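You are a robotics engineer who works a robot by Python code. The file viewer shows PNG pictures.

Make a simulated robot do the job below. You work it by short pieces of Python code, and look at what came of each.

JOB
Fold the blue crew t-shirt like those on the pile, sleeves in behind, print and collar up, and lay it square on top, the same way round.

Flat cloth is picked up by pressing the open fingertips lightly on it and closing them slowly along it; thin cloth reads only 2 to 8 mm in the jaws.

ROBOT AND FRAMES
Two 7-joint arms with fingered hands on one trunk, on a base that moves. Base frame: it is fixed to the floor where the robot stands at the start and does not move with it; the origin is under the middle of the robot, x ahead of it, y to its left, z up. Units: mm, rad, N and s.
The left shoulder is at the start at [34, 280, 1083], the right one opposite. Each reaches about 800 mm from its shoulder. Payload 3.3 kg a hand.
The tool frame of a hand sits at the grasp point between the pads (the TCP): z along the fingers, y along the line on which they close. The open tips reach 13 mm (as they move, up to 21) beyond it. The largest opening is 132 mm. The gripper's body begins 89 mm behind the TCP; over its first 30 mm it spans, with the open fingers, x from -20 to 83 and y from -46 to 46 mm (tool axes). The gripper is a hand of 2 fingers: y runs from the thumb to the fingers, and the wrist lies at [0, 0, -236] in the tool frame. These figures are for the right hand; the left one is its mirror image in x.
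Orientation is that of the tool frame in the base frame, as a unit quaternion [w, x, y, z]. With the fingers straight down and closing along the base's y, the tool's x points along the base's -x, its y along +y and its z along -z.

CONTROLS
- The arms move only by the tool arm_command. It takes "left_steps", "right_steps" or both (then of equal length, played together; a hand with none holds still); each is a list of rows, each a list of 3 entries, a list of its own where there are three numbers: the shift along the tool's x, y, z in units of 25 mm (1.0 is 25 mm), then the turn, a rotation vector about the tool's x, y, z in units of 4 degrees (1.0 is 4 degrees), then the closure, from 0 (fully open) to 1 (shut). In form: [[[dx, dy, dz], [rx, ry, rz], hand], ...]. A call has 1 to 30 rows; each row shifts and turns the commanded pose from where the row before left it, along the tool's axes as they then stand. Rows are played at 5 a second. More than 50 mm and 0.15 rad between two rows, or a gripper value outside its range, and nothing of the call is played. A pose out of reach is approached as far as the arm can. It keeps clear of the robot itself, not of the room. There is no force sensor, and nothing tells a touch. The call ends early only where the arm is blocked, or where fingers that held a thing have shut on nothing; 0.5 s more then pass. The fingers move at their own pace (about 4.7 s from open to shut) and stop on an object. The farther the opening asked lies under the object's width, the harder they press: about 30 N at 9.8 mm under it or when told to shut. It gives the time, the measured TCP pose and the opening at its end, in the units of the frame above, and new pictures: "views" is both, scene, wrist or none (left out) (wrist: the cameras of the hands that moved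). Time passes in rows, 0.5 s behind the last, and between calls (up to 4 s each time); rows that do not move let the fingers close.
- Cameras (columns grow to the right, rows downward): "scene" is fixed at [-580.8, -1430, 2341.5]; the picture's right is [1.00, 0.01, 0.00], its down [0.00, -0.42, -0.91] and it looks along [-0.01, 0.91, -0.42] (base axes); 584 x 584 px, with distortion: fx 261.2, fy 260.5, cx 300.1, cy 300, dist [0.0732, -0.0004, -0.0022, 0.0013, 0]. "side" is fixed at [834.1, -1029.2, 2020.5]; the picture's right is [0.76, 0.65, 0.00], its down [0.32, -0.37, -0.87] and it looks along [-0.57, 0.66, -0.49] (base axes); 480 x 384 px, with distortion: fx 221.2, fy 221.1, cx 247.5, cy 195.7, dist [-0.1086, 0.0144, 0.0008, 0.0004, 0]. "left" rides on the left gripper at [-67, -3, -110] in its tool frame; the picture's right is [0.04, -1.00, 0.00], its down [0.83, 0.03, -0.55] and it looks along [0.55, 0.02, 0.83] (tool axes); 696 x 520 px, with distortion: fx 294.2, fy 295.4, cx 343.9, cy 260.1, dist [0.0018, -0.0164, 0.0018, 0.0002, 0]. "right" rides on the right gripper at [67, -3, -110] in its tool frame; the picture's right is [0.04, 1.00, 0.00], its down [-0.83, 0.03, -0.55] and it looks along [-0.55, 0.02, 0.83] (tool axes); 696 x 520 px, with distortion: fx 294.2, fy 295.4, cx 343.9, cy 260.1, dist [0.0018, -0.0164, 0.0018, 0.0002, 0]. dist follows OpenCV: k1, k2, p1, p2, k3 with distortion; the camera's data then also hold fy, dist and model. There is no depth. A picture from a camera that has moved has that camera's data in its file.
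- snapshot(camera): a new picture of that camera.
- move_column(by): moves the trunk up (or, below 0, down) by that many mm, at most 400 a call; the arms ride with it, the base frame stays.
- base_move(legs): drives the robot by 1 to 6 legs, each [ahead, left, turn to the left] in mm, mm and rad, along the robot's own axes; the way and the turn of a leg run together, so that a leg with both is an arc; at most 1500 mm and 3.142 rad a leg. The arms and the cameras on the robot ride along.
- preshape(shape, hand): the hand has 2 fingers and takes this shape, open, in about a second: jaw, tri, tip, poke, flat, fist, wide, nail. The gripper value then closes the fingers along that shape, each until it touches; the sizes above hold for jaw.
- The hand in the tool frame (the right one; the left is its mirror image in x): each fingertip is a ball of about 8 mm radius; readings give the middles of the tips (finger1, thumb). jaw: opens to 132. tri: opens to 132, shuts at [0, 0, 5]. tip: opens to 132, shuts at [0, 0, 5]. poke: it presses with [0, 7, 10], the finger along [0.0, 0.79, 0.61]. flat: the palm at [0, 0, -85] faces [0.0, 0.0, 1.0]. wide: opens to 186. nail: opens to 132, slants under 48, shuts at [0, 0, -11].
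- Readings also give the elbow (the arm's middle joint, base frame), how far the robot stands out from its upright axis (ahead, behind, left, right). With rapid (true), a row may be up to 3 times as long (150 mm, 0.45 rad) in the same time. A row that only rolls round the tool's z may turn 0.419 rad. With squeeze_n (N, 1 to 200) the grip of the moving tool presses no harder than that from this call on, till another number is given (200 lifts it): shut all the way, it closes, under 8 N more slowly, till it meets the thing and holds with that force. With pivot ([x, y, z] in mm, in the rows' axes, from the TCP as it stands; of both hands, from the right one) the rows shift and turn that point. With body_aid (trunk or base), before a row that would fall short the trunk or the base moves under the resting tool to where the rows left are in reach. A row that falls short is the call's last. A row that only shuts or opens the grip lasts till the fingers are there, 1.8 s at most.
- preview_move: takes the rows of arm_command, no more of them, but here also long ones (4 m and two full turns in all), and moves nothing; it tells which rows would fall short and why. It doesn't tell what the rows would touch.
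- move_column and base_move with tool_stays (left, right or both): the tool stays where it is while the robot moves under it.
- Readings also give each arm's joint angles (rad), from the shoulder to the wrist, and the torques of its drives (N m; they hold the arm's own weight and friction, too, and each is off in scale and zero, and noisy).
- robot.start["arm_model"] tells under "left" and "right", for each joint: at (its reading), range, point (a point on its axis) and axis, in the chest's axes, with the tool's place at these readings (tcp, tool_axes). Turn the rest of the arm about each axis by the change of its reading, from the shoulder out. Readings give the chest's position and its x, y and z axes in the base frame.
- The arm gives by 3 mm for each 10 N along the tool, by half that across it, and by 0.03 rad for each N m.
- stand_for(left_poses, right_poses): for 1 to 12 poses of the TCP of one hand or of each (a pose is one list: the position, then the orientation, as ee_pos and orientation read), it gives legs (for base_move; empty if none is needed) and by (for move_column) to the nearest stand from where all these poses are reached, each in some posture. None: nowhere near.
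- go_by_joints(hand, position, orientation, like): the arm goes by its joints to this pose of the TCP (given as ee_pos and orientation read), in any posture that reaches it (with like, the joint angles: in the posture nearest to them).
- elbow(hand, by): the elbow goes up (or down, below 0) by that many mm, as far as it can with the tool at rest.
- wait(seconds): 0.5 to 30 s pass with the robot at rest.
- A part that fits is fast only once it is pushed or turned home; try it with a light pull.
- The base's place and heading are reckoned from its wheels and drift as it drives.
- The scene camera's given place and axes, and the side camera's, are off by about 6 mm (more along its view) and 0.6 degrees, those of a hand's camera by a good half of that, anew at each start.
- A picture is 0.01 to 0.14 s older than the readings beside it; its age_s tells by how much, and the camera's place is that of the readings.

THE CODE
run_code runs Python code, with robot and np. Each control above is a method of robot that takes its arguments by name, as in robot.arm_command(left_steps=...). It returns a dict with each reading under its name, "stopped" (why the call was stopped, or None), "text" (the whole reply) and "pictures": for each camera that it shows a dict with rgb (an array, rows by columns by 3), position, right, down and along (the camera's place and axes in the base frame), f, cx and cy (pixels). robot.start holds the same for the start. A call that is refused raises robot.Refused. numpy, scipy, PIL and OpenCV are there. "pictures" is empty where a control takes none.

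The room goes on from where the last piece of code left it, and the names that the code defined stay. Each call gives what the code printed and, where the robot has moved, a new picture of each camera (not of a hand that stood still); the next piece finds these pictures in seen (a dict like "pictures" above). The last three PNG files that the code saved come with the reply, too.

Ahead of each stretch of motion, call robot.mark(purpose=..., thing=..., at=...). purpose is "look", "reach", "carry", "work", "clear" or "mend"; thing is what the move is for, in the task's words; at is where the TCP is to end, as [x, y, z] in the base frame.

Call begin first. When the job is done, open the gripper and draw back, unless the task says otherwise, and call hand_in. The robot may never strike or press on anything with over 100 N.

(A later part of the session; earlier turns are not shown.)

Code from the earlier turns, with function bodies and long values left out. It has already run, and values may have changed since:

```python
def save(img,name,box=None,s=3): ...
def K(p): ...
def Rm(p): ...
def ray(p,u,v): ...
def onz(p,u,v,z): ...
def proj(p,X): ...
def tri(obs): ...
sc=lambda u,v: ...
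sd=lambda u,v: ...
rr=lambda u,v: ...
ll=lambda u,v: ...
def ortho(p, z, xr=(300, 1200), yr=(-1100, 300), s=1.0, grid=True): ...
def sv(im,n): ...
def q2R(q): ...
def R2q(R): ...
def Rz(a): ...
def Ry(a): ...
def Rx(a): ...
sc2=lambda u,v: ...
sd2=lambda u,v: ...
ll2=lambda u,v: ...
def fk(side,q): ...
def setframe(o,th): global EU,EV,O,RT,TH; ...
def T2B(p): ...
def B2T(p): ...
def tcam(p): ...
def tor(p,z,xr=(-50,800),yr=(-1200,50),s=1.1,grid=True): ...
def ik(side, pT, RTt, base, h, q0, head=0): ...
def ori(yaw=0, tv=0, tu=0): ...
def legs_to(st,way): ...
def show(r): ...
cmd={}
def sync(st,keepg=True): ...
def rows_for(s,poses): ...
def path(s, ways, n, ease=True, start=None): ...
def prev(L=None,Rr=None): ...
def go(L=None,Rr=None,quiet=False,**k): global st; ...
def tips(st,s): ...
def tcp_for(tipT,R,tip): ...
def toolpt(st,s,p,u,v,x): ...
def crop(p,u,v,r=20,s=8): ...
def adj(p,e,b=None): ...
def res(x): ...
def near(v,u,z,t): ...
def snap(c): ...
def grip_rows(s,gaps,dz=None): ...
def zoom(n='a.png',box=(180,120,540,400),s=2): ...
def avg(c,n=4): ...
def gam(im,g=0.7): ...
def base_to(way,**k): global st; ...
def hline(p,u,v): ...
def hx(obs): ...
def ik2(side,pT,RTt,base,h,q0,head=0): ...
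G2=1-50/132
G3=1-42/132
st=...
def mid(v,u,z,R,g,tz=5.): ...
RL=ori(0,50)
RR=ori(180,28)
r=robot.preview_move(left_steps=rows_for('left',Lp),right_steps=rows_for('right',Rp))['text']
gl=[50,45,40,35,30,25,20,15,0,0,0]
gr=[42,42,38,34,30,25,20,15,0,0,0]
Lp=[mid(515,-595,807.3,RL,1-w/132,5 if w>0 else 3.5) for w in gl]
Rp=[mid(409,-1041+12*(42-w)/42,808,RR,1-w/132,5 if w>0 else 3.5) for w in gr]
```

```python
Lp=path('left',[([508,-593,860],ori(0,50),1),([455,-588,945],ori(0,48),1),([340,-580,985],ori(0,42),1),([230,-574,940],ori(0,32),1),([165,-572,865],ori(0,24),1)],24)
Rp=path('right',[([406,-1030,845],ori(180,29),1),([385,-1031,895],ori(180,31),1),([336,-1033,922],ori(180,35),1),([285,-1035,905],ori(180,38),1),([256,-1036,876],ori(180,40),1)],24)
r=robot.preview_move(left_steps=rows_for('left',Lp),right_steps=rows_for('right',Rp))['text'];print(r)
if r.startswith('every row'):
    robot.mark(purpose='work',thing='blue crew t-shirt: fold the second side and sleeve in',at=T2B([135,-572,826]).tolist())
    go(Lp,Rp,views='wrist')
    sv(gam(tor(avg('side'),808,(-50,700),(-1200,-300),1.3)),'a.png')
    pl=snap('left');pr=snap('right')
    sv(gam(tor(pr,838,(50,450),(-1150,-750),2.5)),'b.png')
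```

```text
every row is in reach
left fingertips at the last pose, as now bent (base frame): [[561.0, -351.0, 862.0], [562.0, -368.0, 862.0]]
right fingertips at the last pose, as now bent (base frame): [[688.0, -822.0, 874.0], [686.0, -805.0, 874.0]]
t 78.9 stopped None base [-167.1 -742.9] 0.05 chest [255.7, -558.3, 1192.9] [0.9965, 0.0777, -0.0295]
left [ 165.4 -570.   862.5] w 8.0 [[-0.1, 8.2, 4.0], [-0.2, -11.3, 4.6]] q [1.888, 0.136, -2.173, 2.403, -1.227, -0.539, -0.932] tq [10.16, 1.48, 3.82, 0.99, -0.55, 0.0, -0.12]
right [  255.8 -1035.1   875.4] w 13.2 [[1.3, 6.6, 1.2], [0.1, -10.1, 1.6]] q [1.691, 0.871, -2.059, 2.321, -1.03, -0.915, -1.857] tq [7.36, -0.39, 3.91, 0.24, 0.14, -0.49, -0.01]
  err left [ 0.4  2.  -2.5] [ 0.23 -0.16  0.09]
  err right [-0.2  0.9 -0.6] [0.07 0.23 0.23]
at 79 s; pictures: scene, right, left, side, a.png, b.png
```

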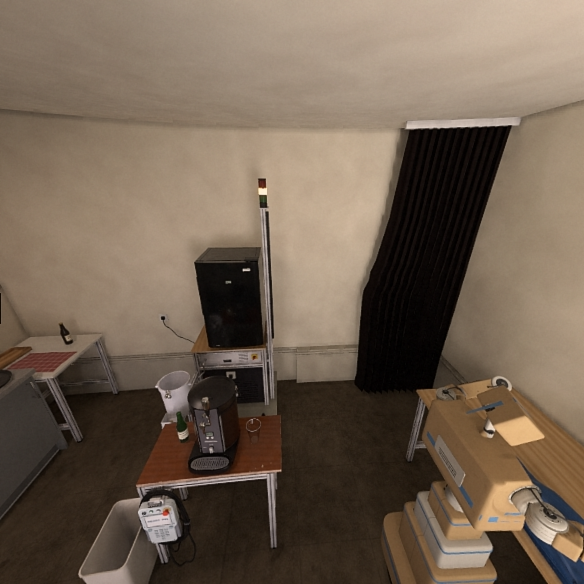

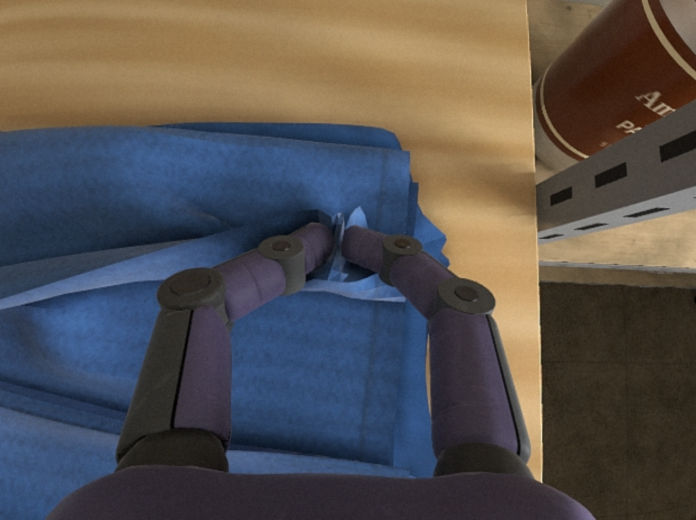

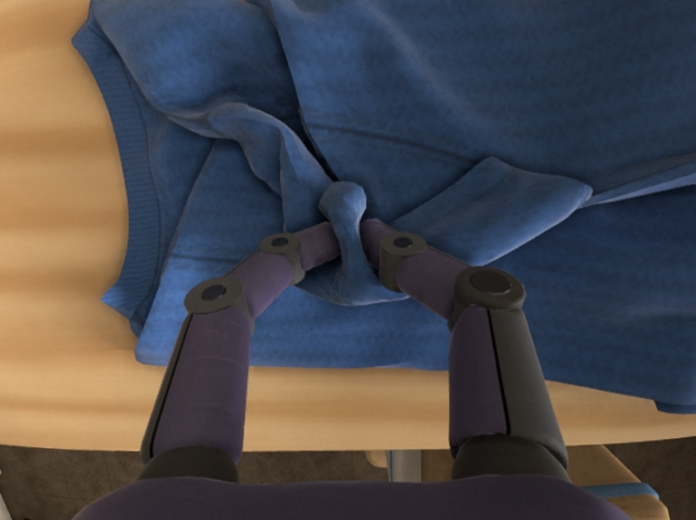

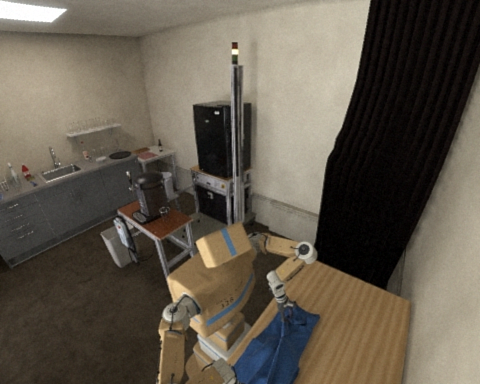

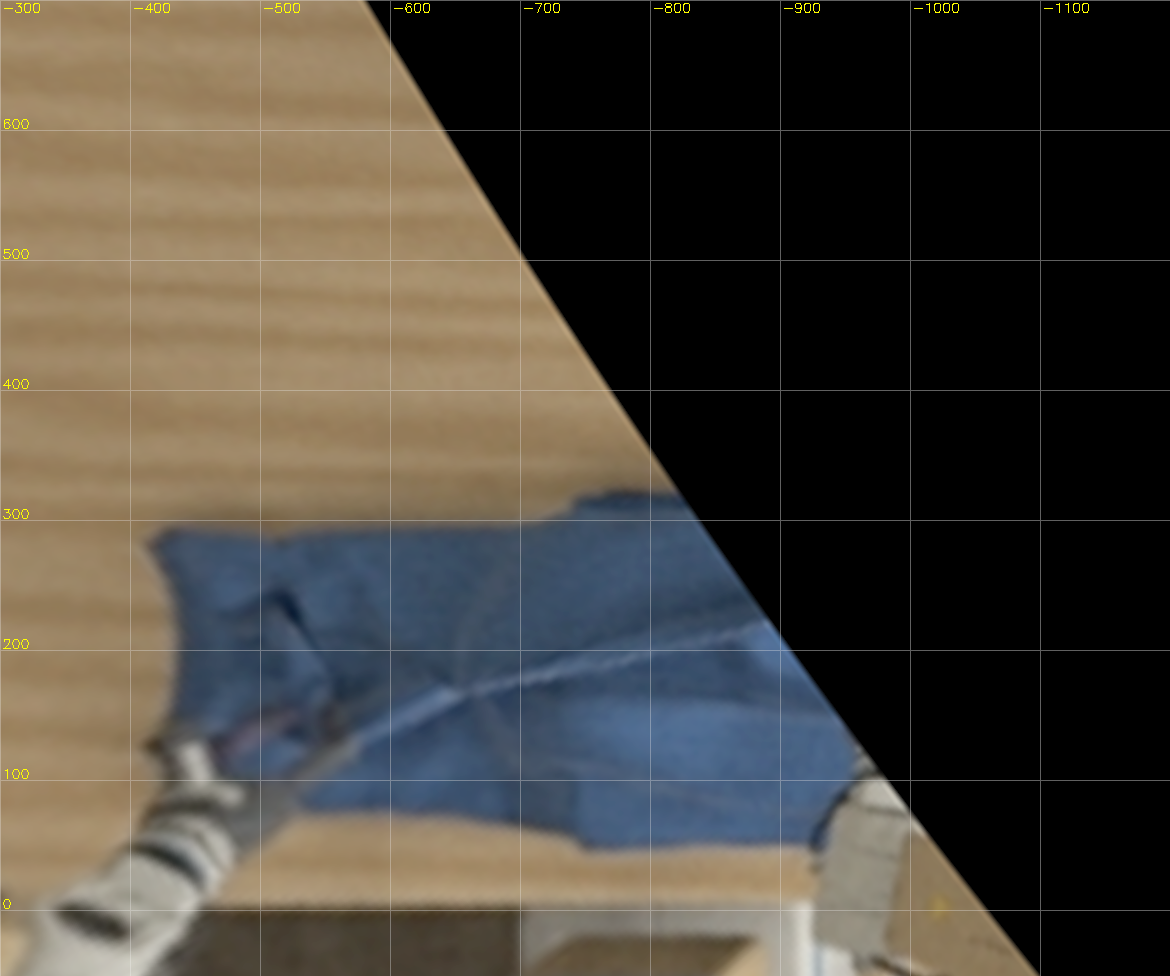

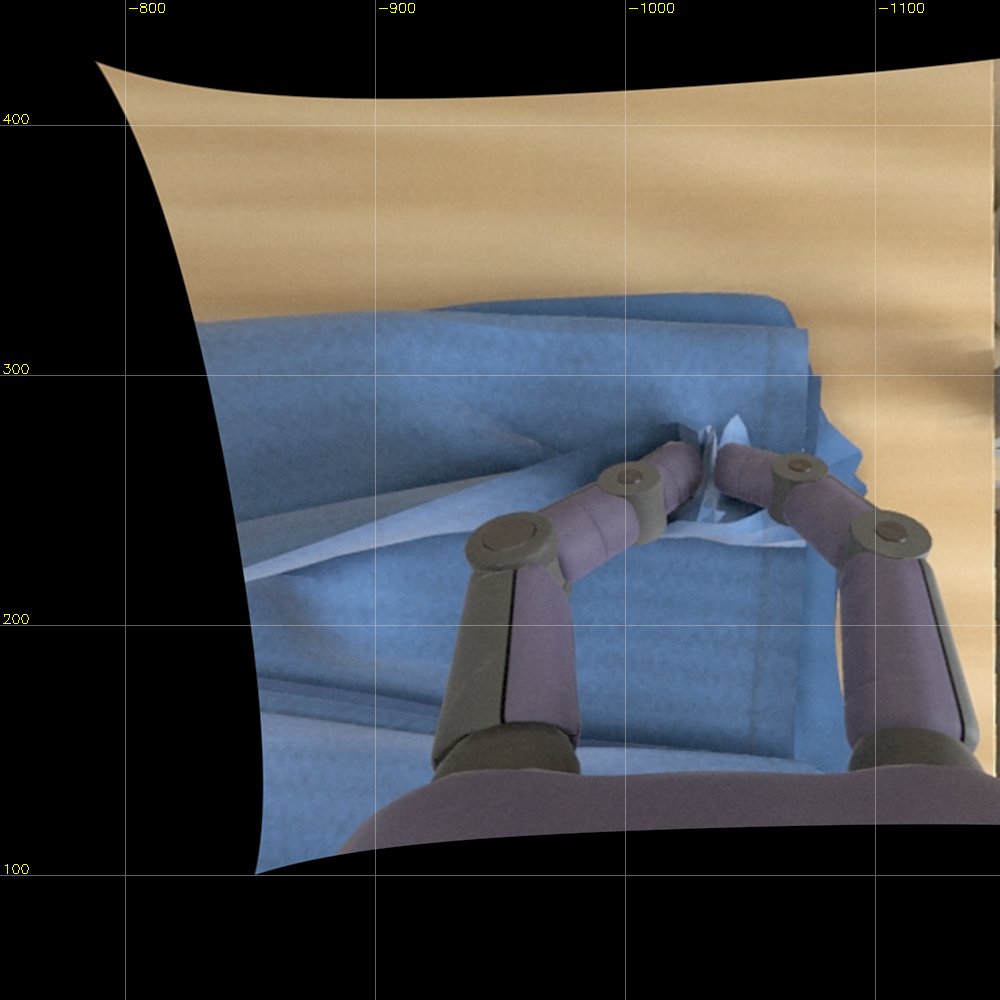

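```python
Lp=path('left',[([205,-585,935],ori(0,30),1),([305,-592,975],ori(0,38),1),([400,-594,925],ori(0,40),1)],16)
Rp=path('right',[([280,-1026,905],ori(180,37),1),([325,-1022,922],ori(180,34),1),([365,-1022,898],ori(180,30),1)],16)
r=robot.preview_move(left_steps=rows_for('left',Lp),right_steps=rows_for('right',Rp))['text'];print(r)
if r.startswith('every row'):
    robot.mark(purpose='mend',thing='blue crew t-shirt: unroll the too narrow second fold',at=T2B(Lp[-1][0]).tolist())
    go(Lp,Rp,views='wrist')
    sv(gam(tor(avg('side'),808,(-50,600),(-1000,-300),1.5)),'a.png')
    pl=snap('left');pr=snap('right')
    sv(gam(tor(pl,806,(50,550),(-830,-350),2.2)),'b.png')
```

```text
every row is in reach
left fingertips at the last pose, as now bent (base frame): [[798.0, -354.0, 921.0], [800.0, -373.0, 920.0]]
right fingertips at the last pose, as now bent (base frame): [[795.0, -800.0, 896.0], [794.0, -783.0, 896.0]]
t 82.7 stopped None base [-167.1 -742.9] 0.05 chest [256.7, -557.9, 1192.6] [0.9965, 0.0777, -0.0304]
left [ 399.7 -591.2  923.1] w 8.0 [[0.2, 8.0, 4.7], [-0.2, -11.3, 4.6]] q [1.902, 0.211, -2.161, 1.639, -0.915, -0.435, -1.751] tq [13.31, 1.53, 5.4, -1.37, 0.27, -0.43, -0.11]
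right [  364.8 -1021.    898. ] w 13.0 [[1.3, 6.6, 1.2], [0.1, -10.1, 1.6]] q [1.785, 0.663, -1.965, 1.751, -1.011, -0.368, -2.1] tq [10.24, -0.76, 4.8, -1.31, 0.37, -0.34, -0.03]
  err left [-0.3  2.8 -1.9] [ 0.25 -0.14 -0.31]
  err right [-0.2  1.   0. ] [ 0.2  -0.17 -0.21]
at 83 s; pictures: scene, right, left, side, a.png, b.png
```

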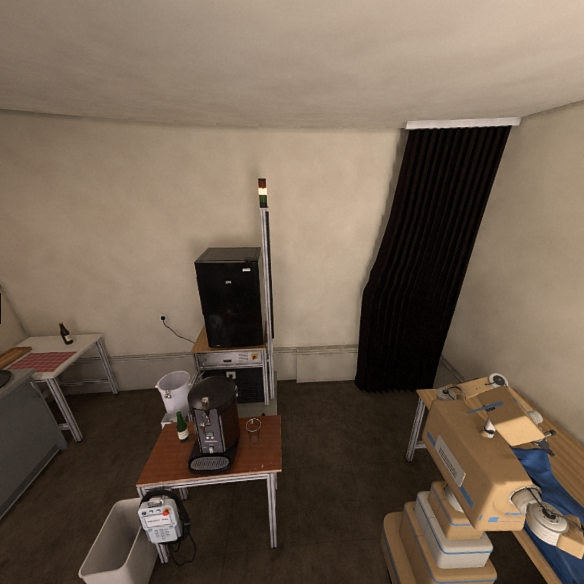

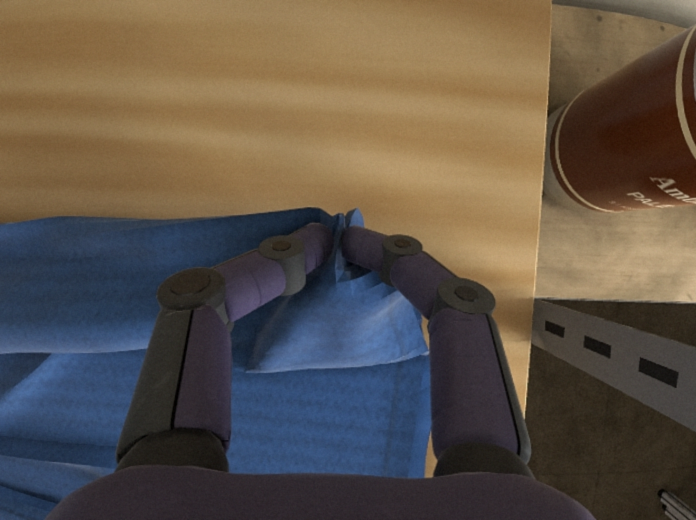

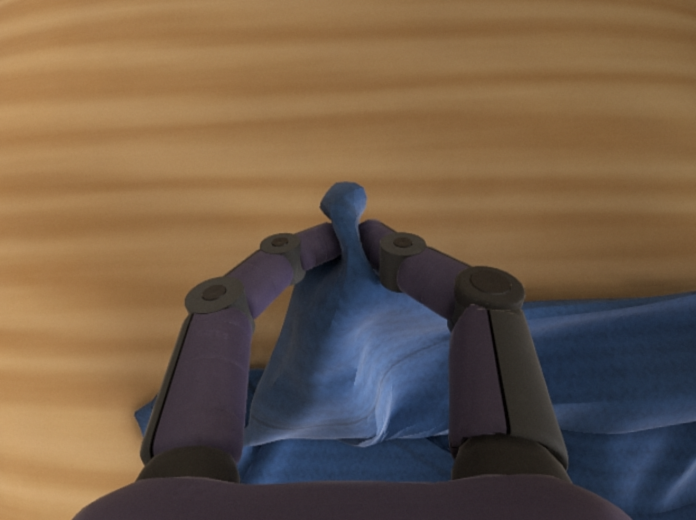

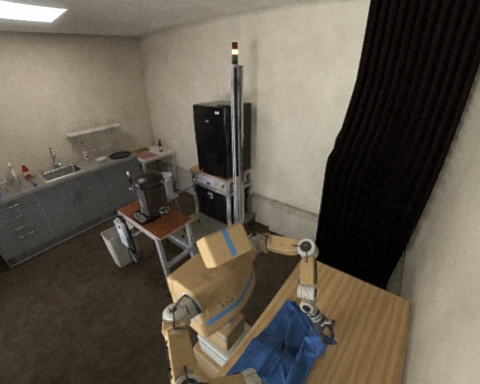

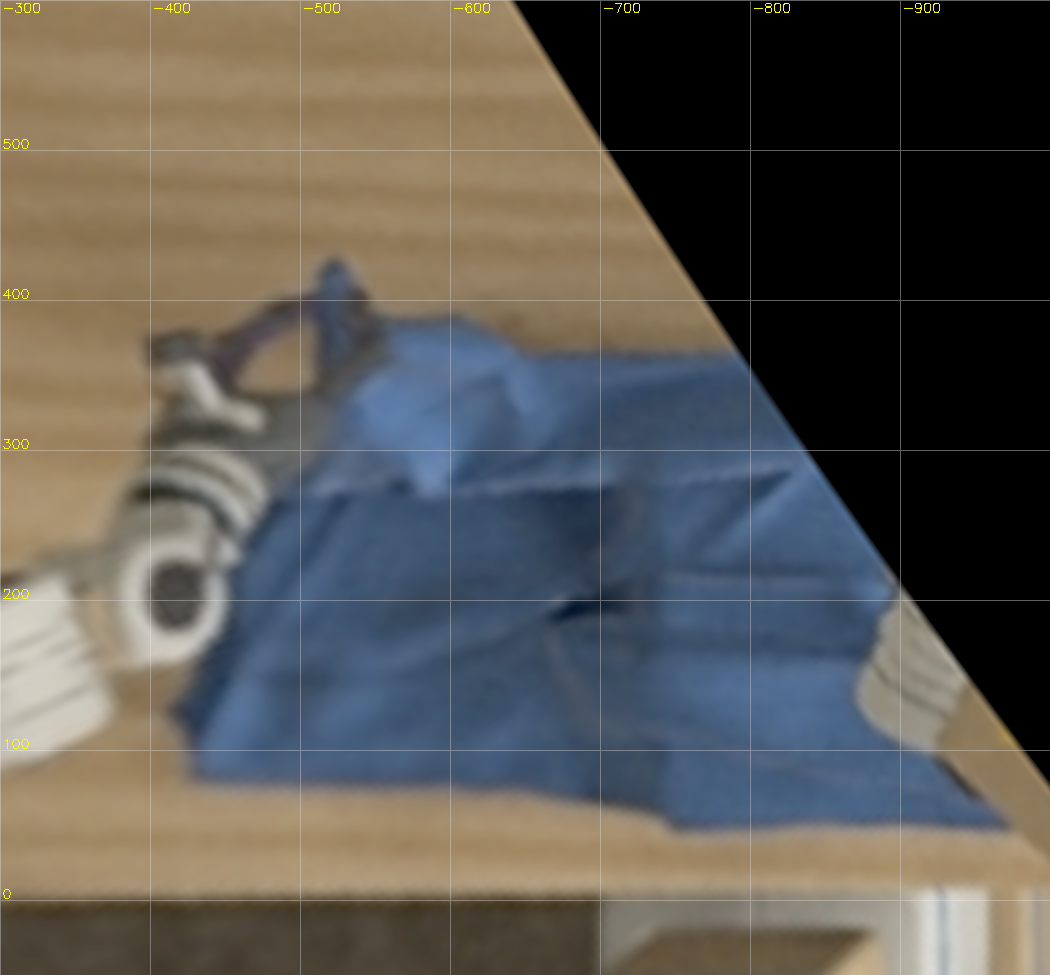

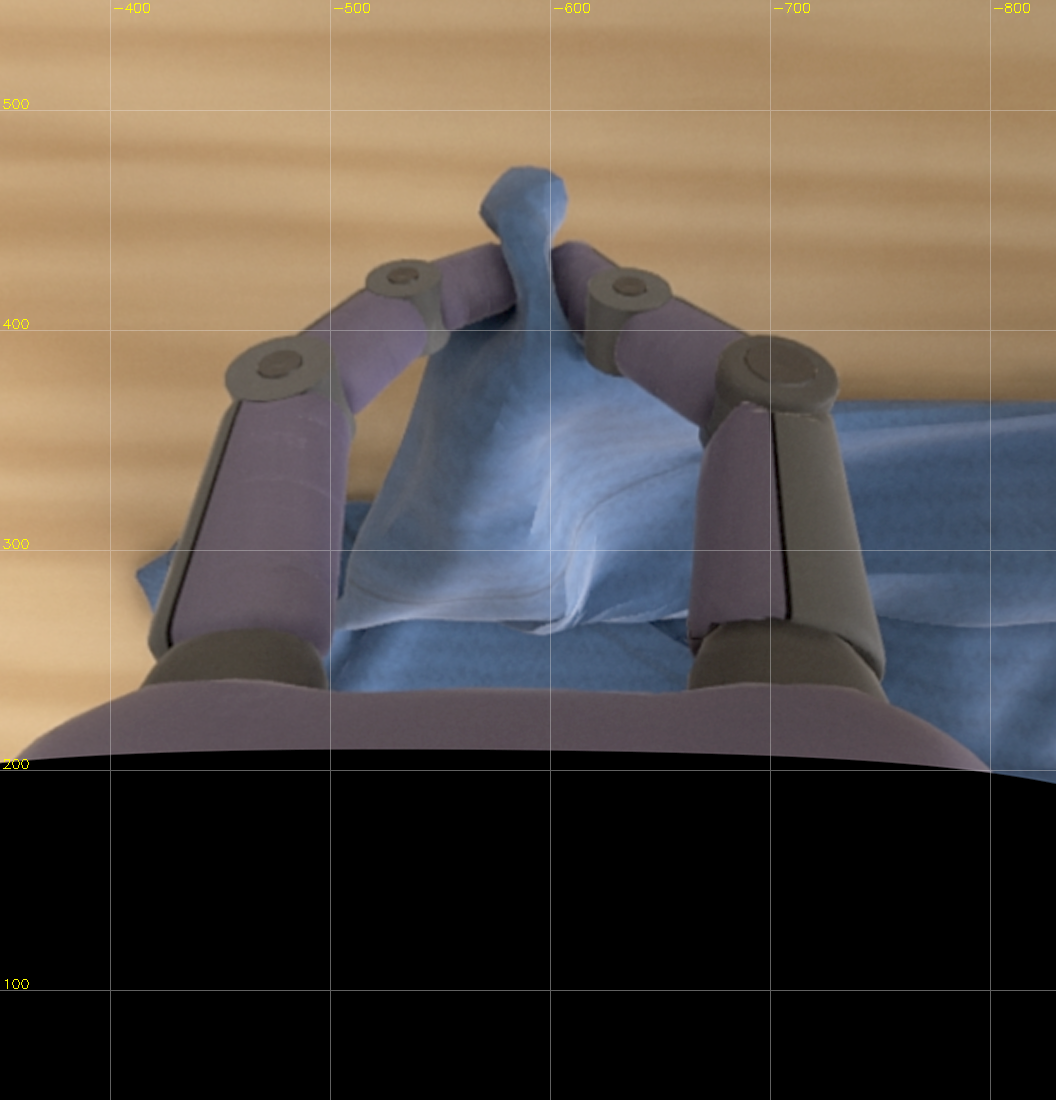

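```python
Lp=path('left',[([460,-594,900],ori(0,45),1),([505,-594,860],ori(0,50),1)],9)
Rp=path('right',[([390,-1022,882],ori(180,29),1),([408,-1024,858],ori(180,28),1)],9)
r=robot.preview_move(left_steps=rows_for('left',Lp),right_steps=rows_for('right',Rp))['text'];print(r)
if r.startswith('every row'):
    go(Lp,Rp,views='wrist')
    sv(gam(tor(avg('side'),808,(-50,600),(-1000,-300),1.5)),'a.png')
```

```text
every row is in reach
left fingertips at the last pose, as now bent (base frame): [[904.0, -346.0, 856.0], [905.0, -365.0, 856.0]]
right fingertips at the last pose, as now bent (base frame): [[838.0, -799.0, 856.0], [837.0, -782.0, 856.0]]
t 85.7 stopped None base [-167.1 -742.9] 0.05 chest [257.4, -557.9, 1193.7] [0.9965, 0.0777, -0.0307]
left [ 505.9 -591.8  858. ] w 7.2 [[0.2, 8.0, 4.7], [-0.2, -11.3, 4.6]] q [1.564, 0.091, -2.196, 1.025, -0.536, -0.476, -2.168] tq [15.52, 0.85, 4.4, -1.39, 0.64, -0.45, -0.06]
right [  408.5 -1023.    857.7] w 13.0 [[1.3, 6.6, 1.2], [0.1, -10.1, 1.6]] q [1.676, 0.543, -1.993, 1.421, -0.888, -0.269, -2.272] tq [11.37, -0.54, 4.58, -1.2, 0.38, -0.31, 0.01]
  err left [ 0.9  2.2 -2. ] [ 0.26 -0.22 -0.  ]
  err right [ 0.5  1.  -0.3] [-0.2  -0.26 -0.21]
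at 86 s; pictures: scene, right, left, side, a.png
```

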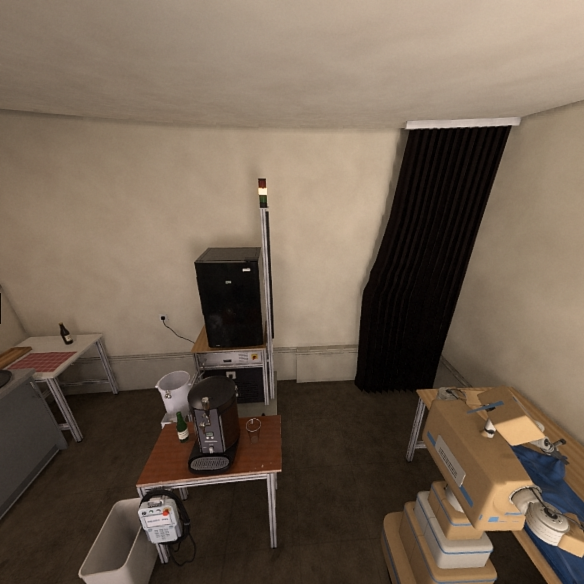

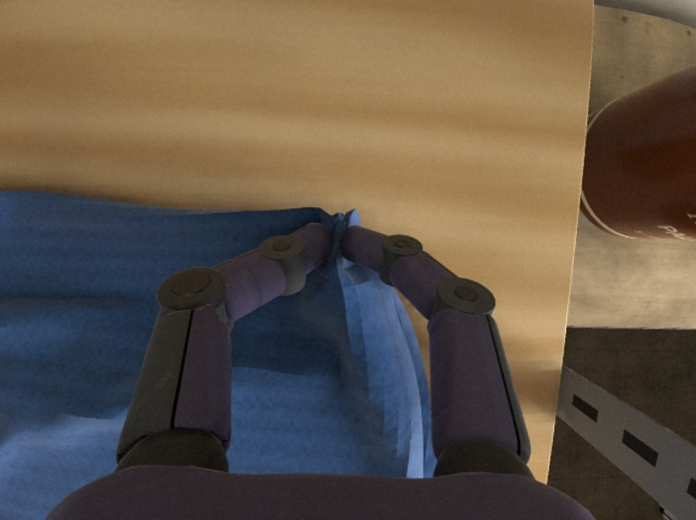

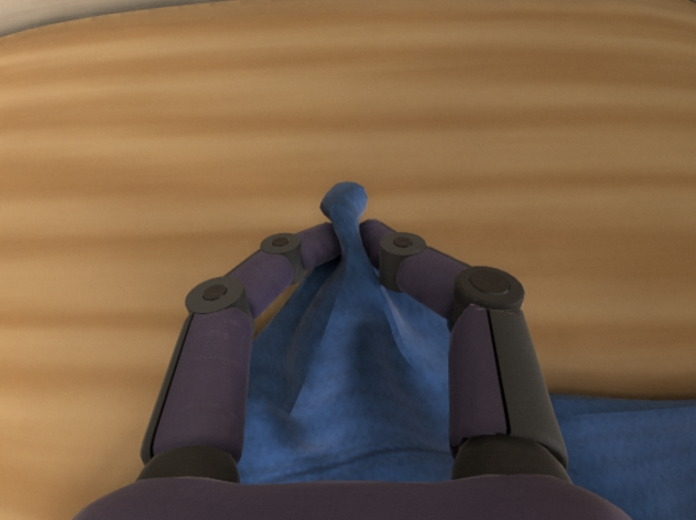

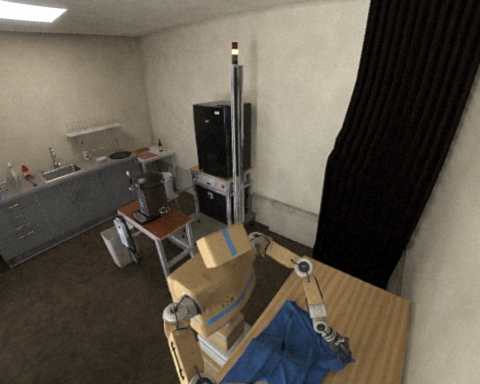

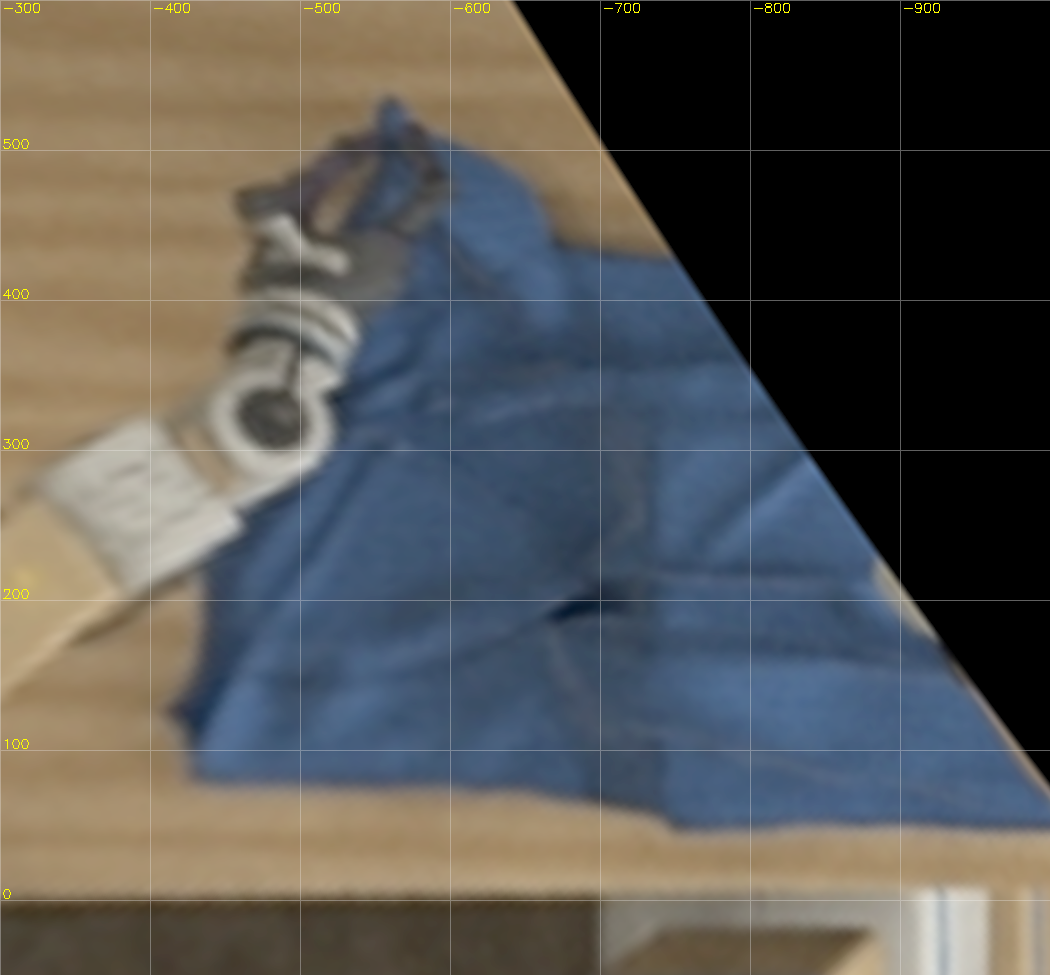

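```python
Lp=path('left',[([455,-593,905],ori(0,50),1),([360,-591,938],ori(0,50),1),([280,-590,905],ori(0,44),1)],14)
Rp=path('right',[([385,-1024,888],ori(180,33),1),([342,-1024,906],ori(180,40),1),([298,-1024,890],ori(180,44),1)],14)
r=robot.preview_move(left_steps=rows_for('left',Lp),right_steps=rows_for('right',Rp))['text'];print(r)
if r.startswith('every row'):
    robot.mark(purpose='work',thing='blue crew t-shirt: fold the second side and sleeve in',at=T2B([210,-590,835]).tolist())
    go(Lp,Rp,views='wrist')
    sv(gam(tor(avg('side'),808,(-50,600),(-1000,-300),1.5)),'a.png')
    pl=snap('left');pr=snap('right')
    sv(np.hstack([gam(tor(pl,812,(100,450),(-780,-350),1.8)),gam(tor(pr,838,(100,450),(-1150,-750),1.8))]),'b.png')
```

```text
every row is in reach
left fingertips at the last pose, as now bent (base frame): [[679.0, -359.0, 900.0], [680.0, -378.0, 900.0]]
right fingertips at the last pose, as now bent (base frame): [[729.0, -807.0, 888.0], [727.0, -790.0, 888.0]]
t 89.1 stopped None base [-167.1 -742.9] 0.05 chest [256.1, -558.4, 1193.6] [0.9965, 0.0777, -0.0296]
left [ 280.3 -587.   903.9] w 6.8 [[0.2, 8.0, 4.7], [-0.2, -11.3, 4.6]] q [1.89, 0.11, -2.192, 2.173, -1.285, -0.768, -1.044] tq [11.45, 1.47, 4.72, -0.12, -0.4, -0.32, -0.1]
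right [  298.3 -1023.5   888.8] w 13.0 [[1.3, 6.6, 1.2], [0.1, -10.1, 1.6]] q [1.709, 0.81, -2.061, 2.21, -0.937, -0.922, -1.936] tq [8.62, -0.47, 4.26, 0.83, 0.28, -0.42, -0.01]
  err left [ 0.3  3.  -1.1] [ 0.07  0.05 -0.19]
  err right [ 0.3  0.5 -1.2] [-0.02 -0.2   0.02]
at 89 s; pictures: scene, right, left, side, a.png, b.png
```

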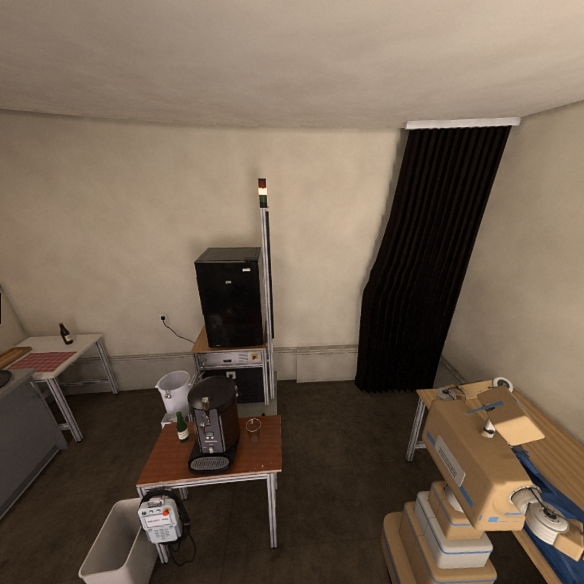

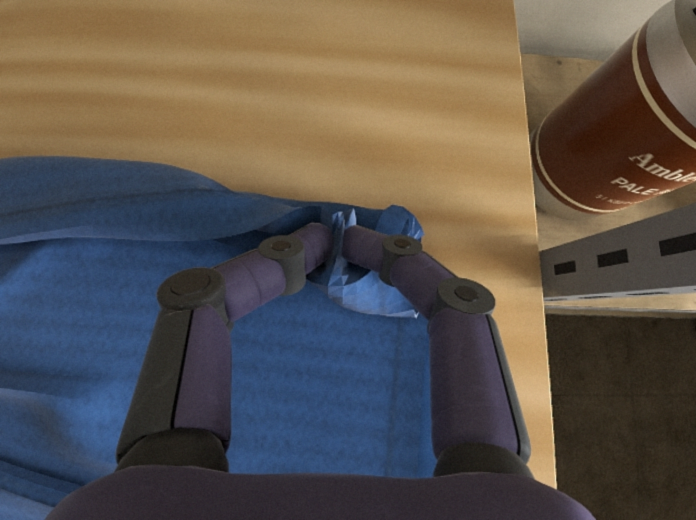

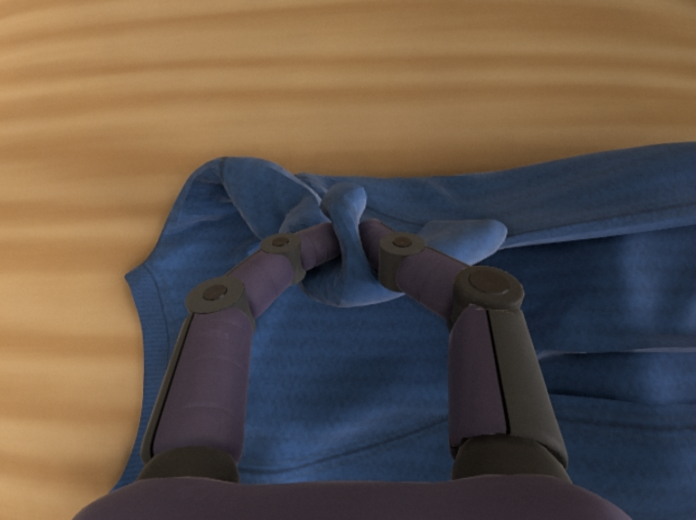

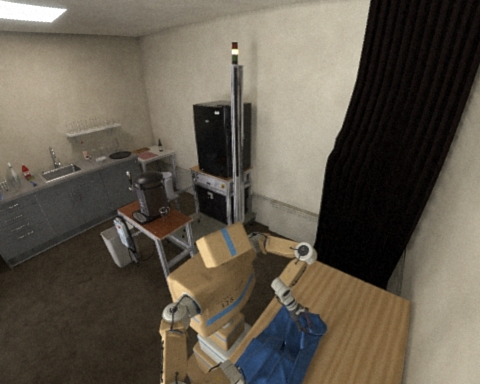

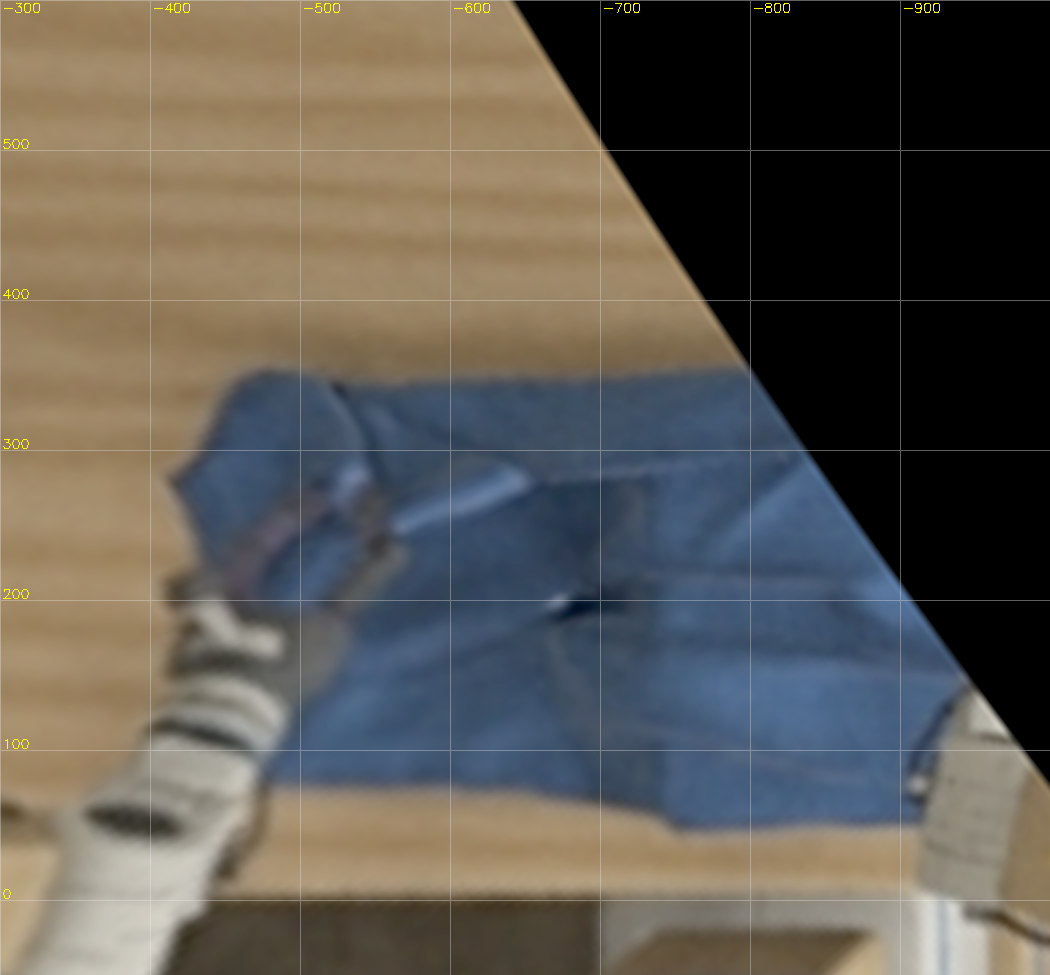

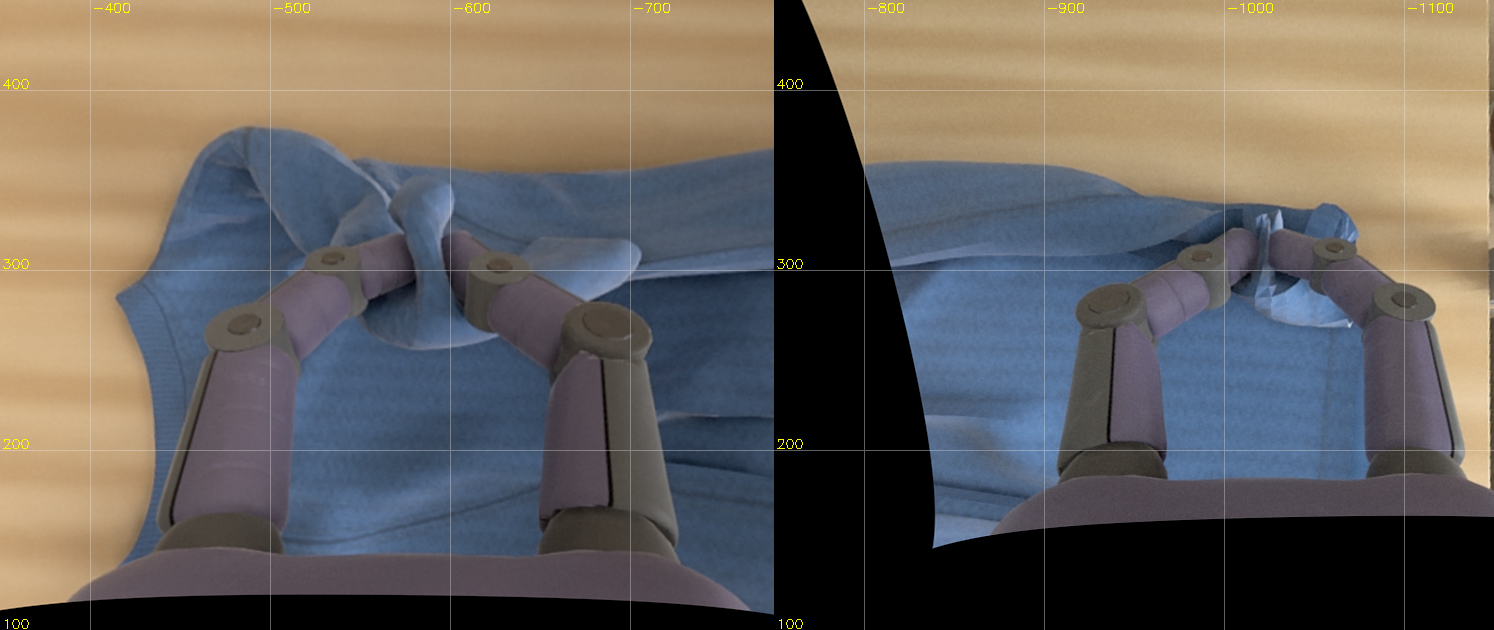

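```python
Lp=path('left',[([228,-588,862],ori(0,38),1)],7)
Rp=path('right',[([274,-1030,870],ori(180,45),1)],7)
r=robot.preview_move(left_steps=rows_for('left',Lp),right_steps=rows_for('right',Rp))['text'];print(r)
def look2(zl=812,zr=838):
    global pl,pr
    sv(gam(tor(avg('side'),808,(-50,450),(-1000,-300),1.5)),'a.png')
    pl=snap('left');pr=snap('right')
    sv(np.hstack([gam(tor(pl,zl,(30,420),(-780,-350),1.8)),gam(tor(pr,zr,(30,420),(-1150,-750),1.8))]),'b.png')
if r.startswith('every row'):
    go(Lp,Rp,views='wrist'); look2()
```

```text
every row is in reach
left fingertips at the last pose, as now bent (base frame): [[626.0, -361.0, 857.0], [628.0, -380.0, 857.0]]
right fingertips at the last pose, as now bent (base frame): [[705.0, -815.0, 868.0], [704.0, -798.0, 868.0]]
t 90.9 stopped None base [-167.1 -742.9] 0.05 chest [255.8, -558.6, 1191.8] [0.9965, 0.0777, -0.0298]
left [ 228.1 -585.7  860.6] w 6.8 [[0.2, 8.0, 4.7], [-0.2, -11.3, 4.6]] q [1.845, -0.016, -2.286, 2.248, -1.286, -0.761, -0.834] tq [9.99, 0.87, 3.65, 0.44, -0.68, -0.13, -0.11]
right [  274.4 -1029.8   869.3] w 13.0 [[1.3, 6.6, 1.2], [0.1, -10.1, 1.6]] q [1.634, 0.867, -2.094, 2.272, -0.833, -1.045, -2.025] tq [7.51, 0.04, 3.91, 1.21, 0.33, -0.38, -0.01]
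  err left [ 0.1  2.3 -1.4] [ 0.27 -0.22  0.16]
  err right [ 0.4  0.2 -0.7] [0.05 0.03 0.07]
at 92 s; pictures: scene, right, left, side, a.png, b.png
```

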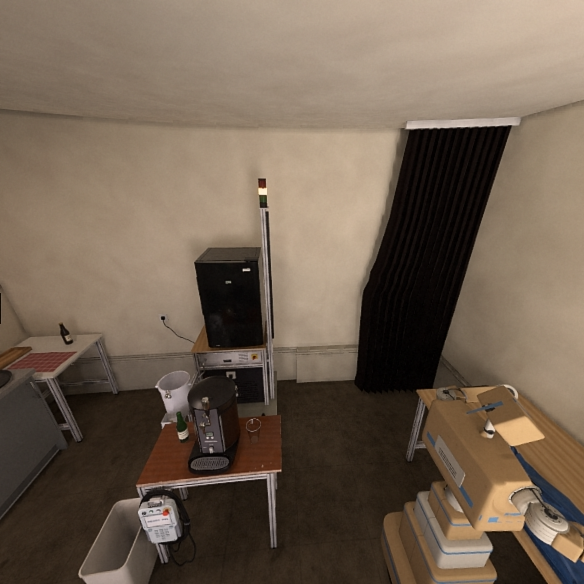

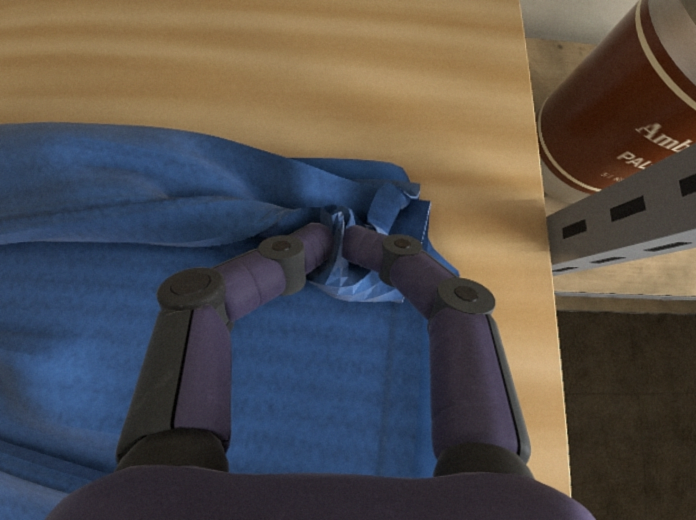

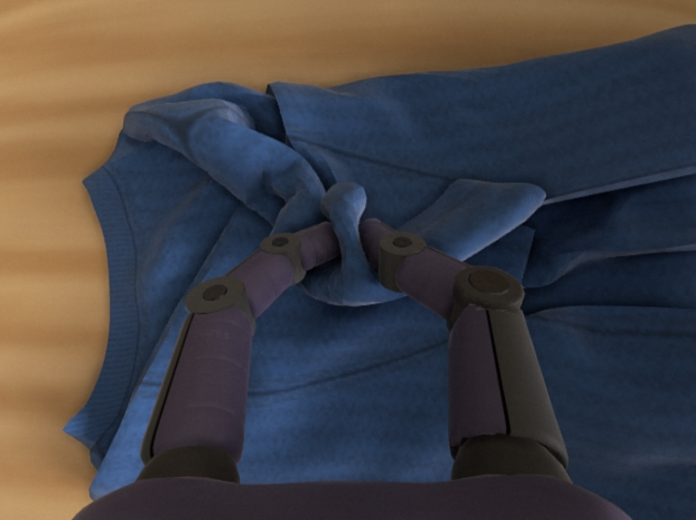

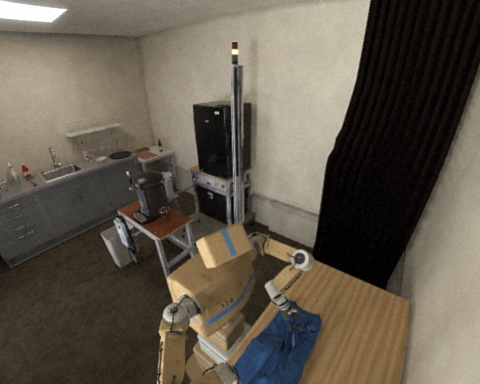

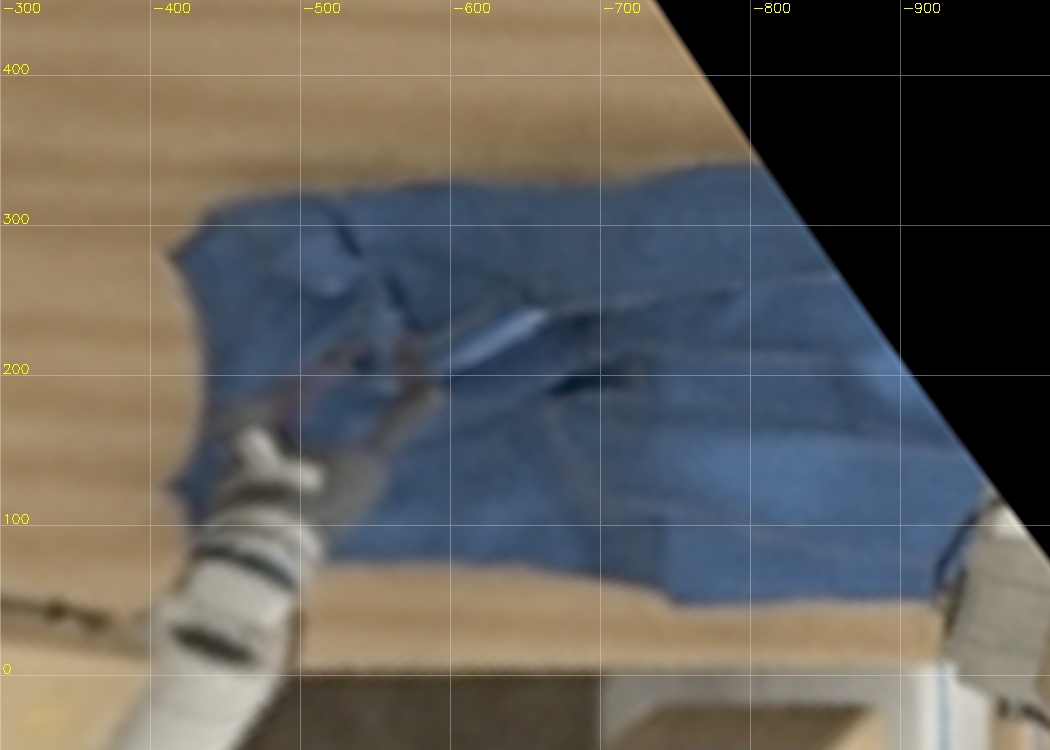

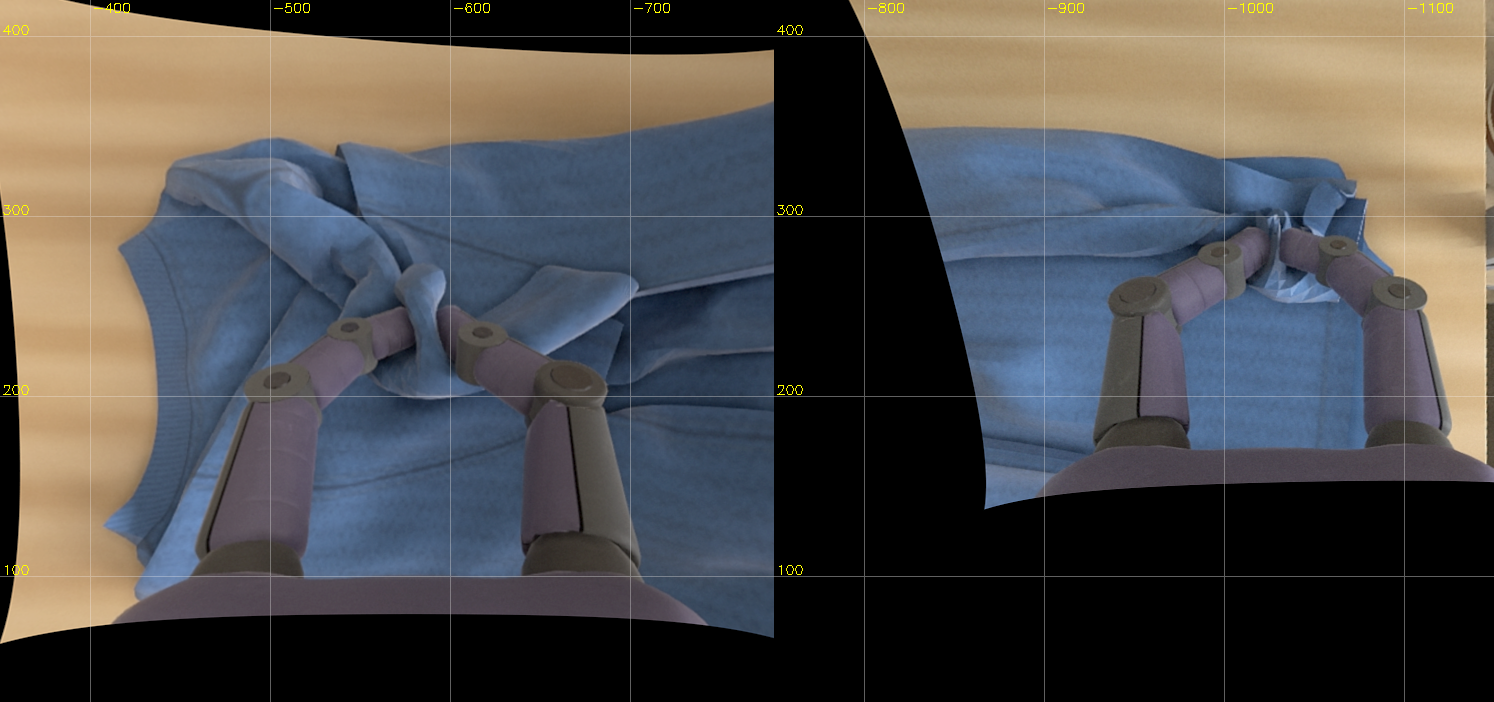

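```python
RLf=ori(0,38);RRf=ori(180,45)
Lp=path('left',[([216,-585,846],RLf,1)],5); Rp=path('right',[([263,-1046,866],RRf,1)],5)
go(Lp,Rp,views='wrist'); look2()
```

```text
t 92.9 stopped None base [-167.1 -742.9] 0.05 chest [255.7, -558.6, 1191.8] [0.9965, 0.0777, -0.0297]
left [ 216.4 -582.5  844.3] w 6.8 [[0.2, 8.0, 4.7], [-0.2, -11.3, 4.6]] q [1.789, -0.059, -2.33, 2.253, -1.323, -0.815, -0.745] tq [10.28, 0.87, 3.5, 1.27, -0.67, -0.07, -0.11]
right [  263.3 -1045.    864.8] w 13.0 [[1.3, 6.6, 1.2], [0.1, -10.1, 1.6]] q [1.602, 0.979, -2.112, 2.302, -0.674, -1.059, -2.225] tq [6.63, 0.68, 3.49, 1.2, 0.26, -0.51, -0.04]
  err left [ 0.4  2.5 -1.7] [ 0.28 -0.08  0.16]
  err right [ 0.3  1.  -1.2] [0.16 0.03 0.11]
at 93 s; pictures: scene, right, left, side, a.png, b.png
```

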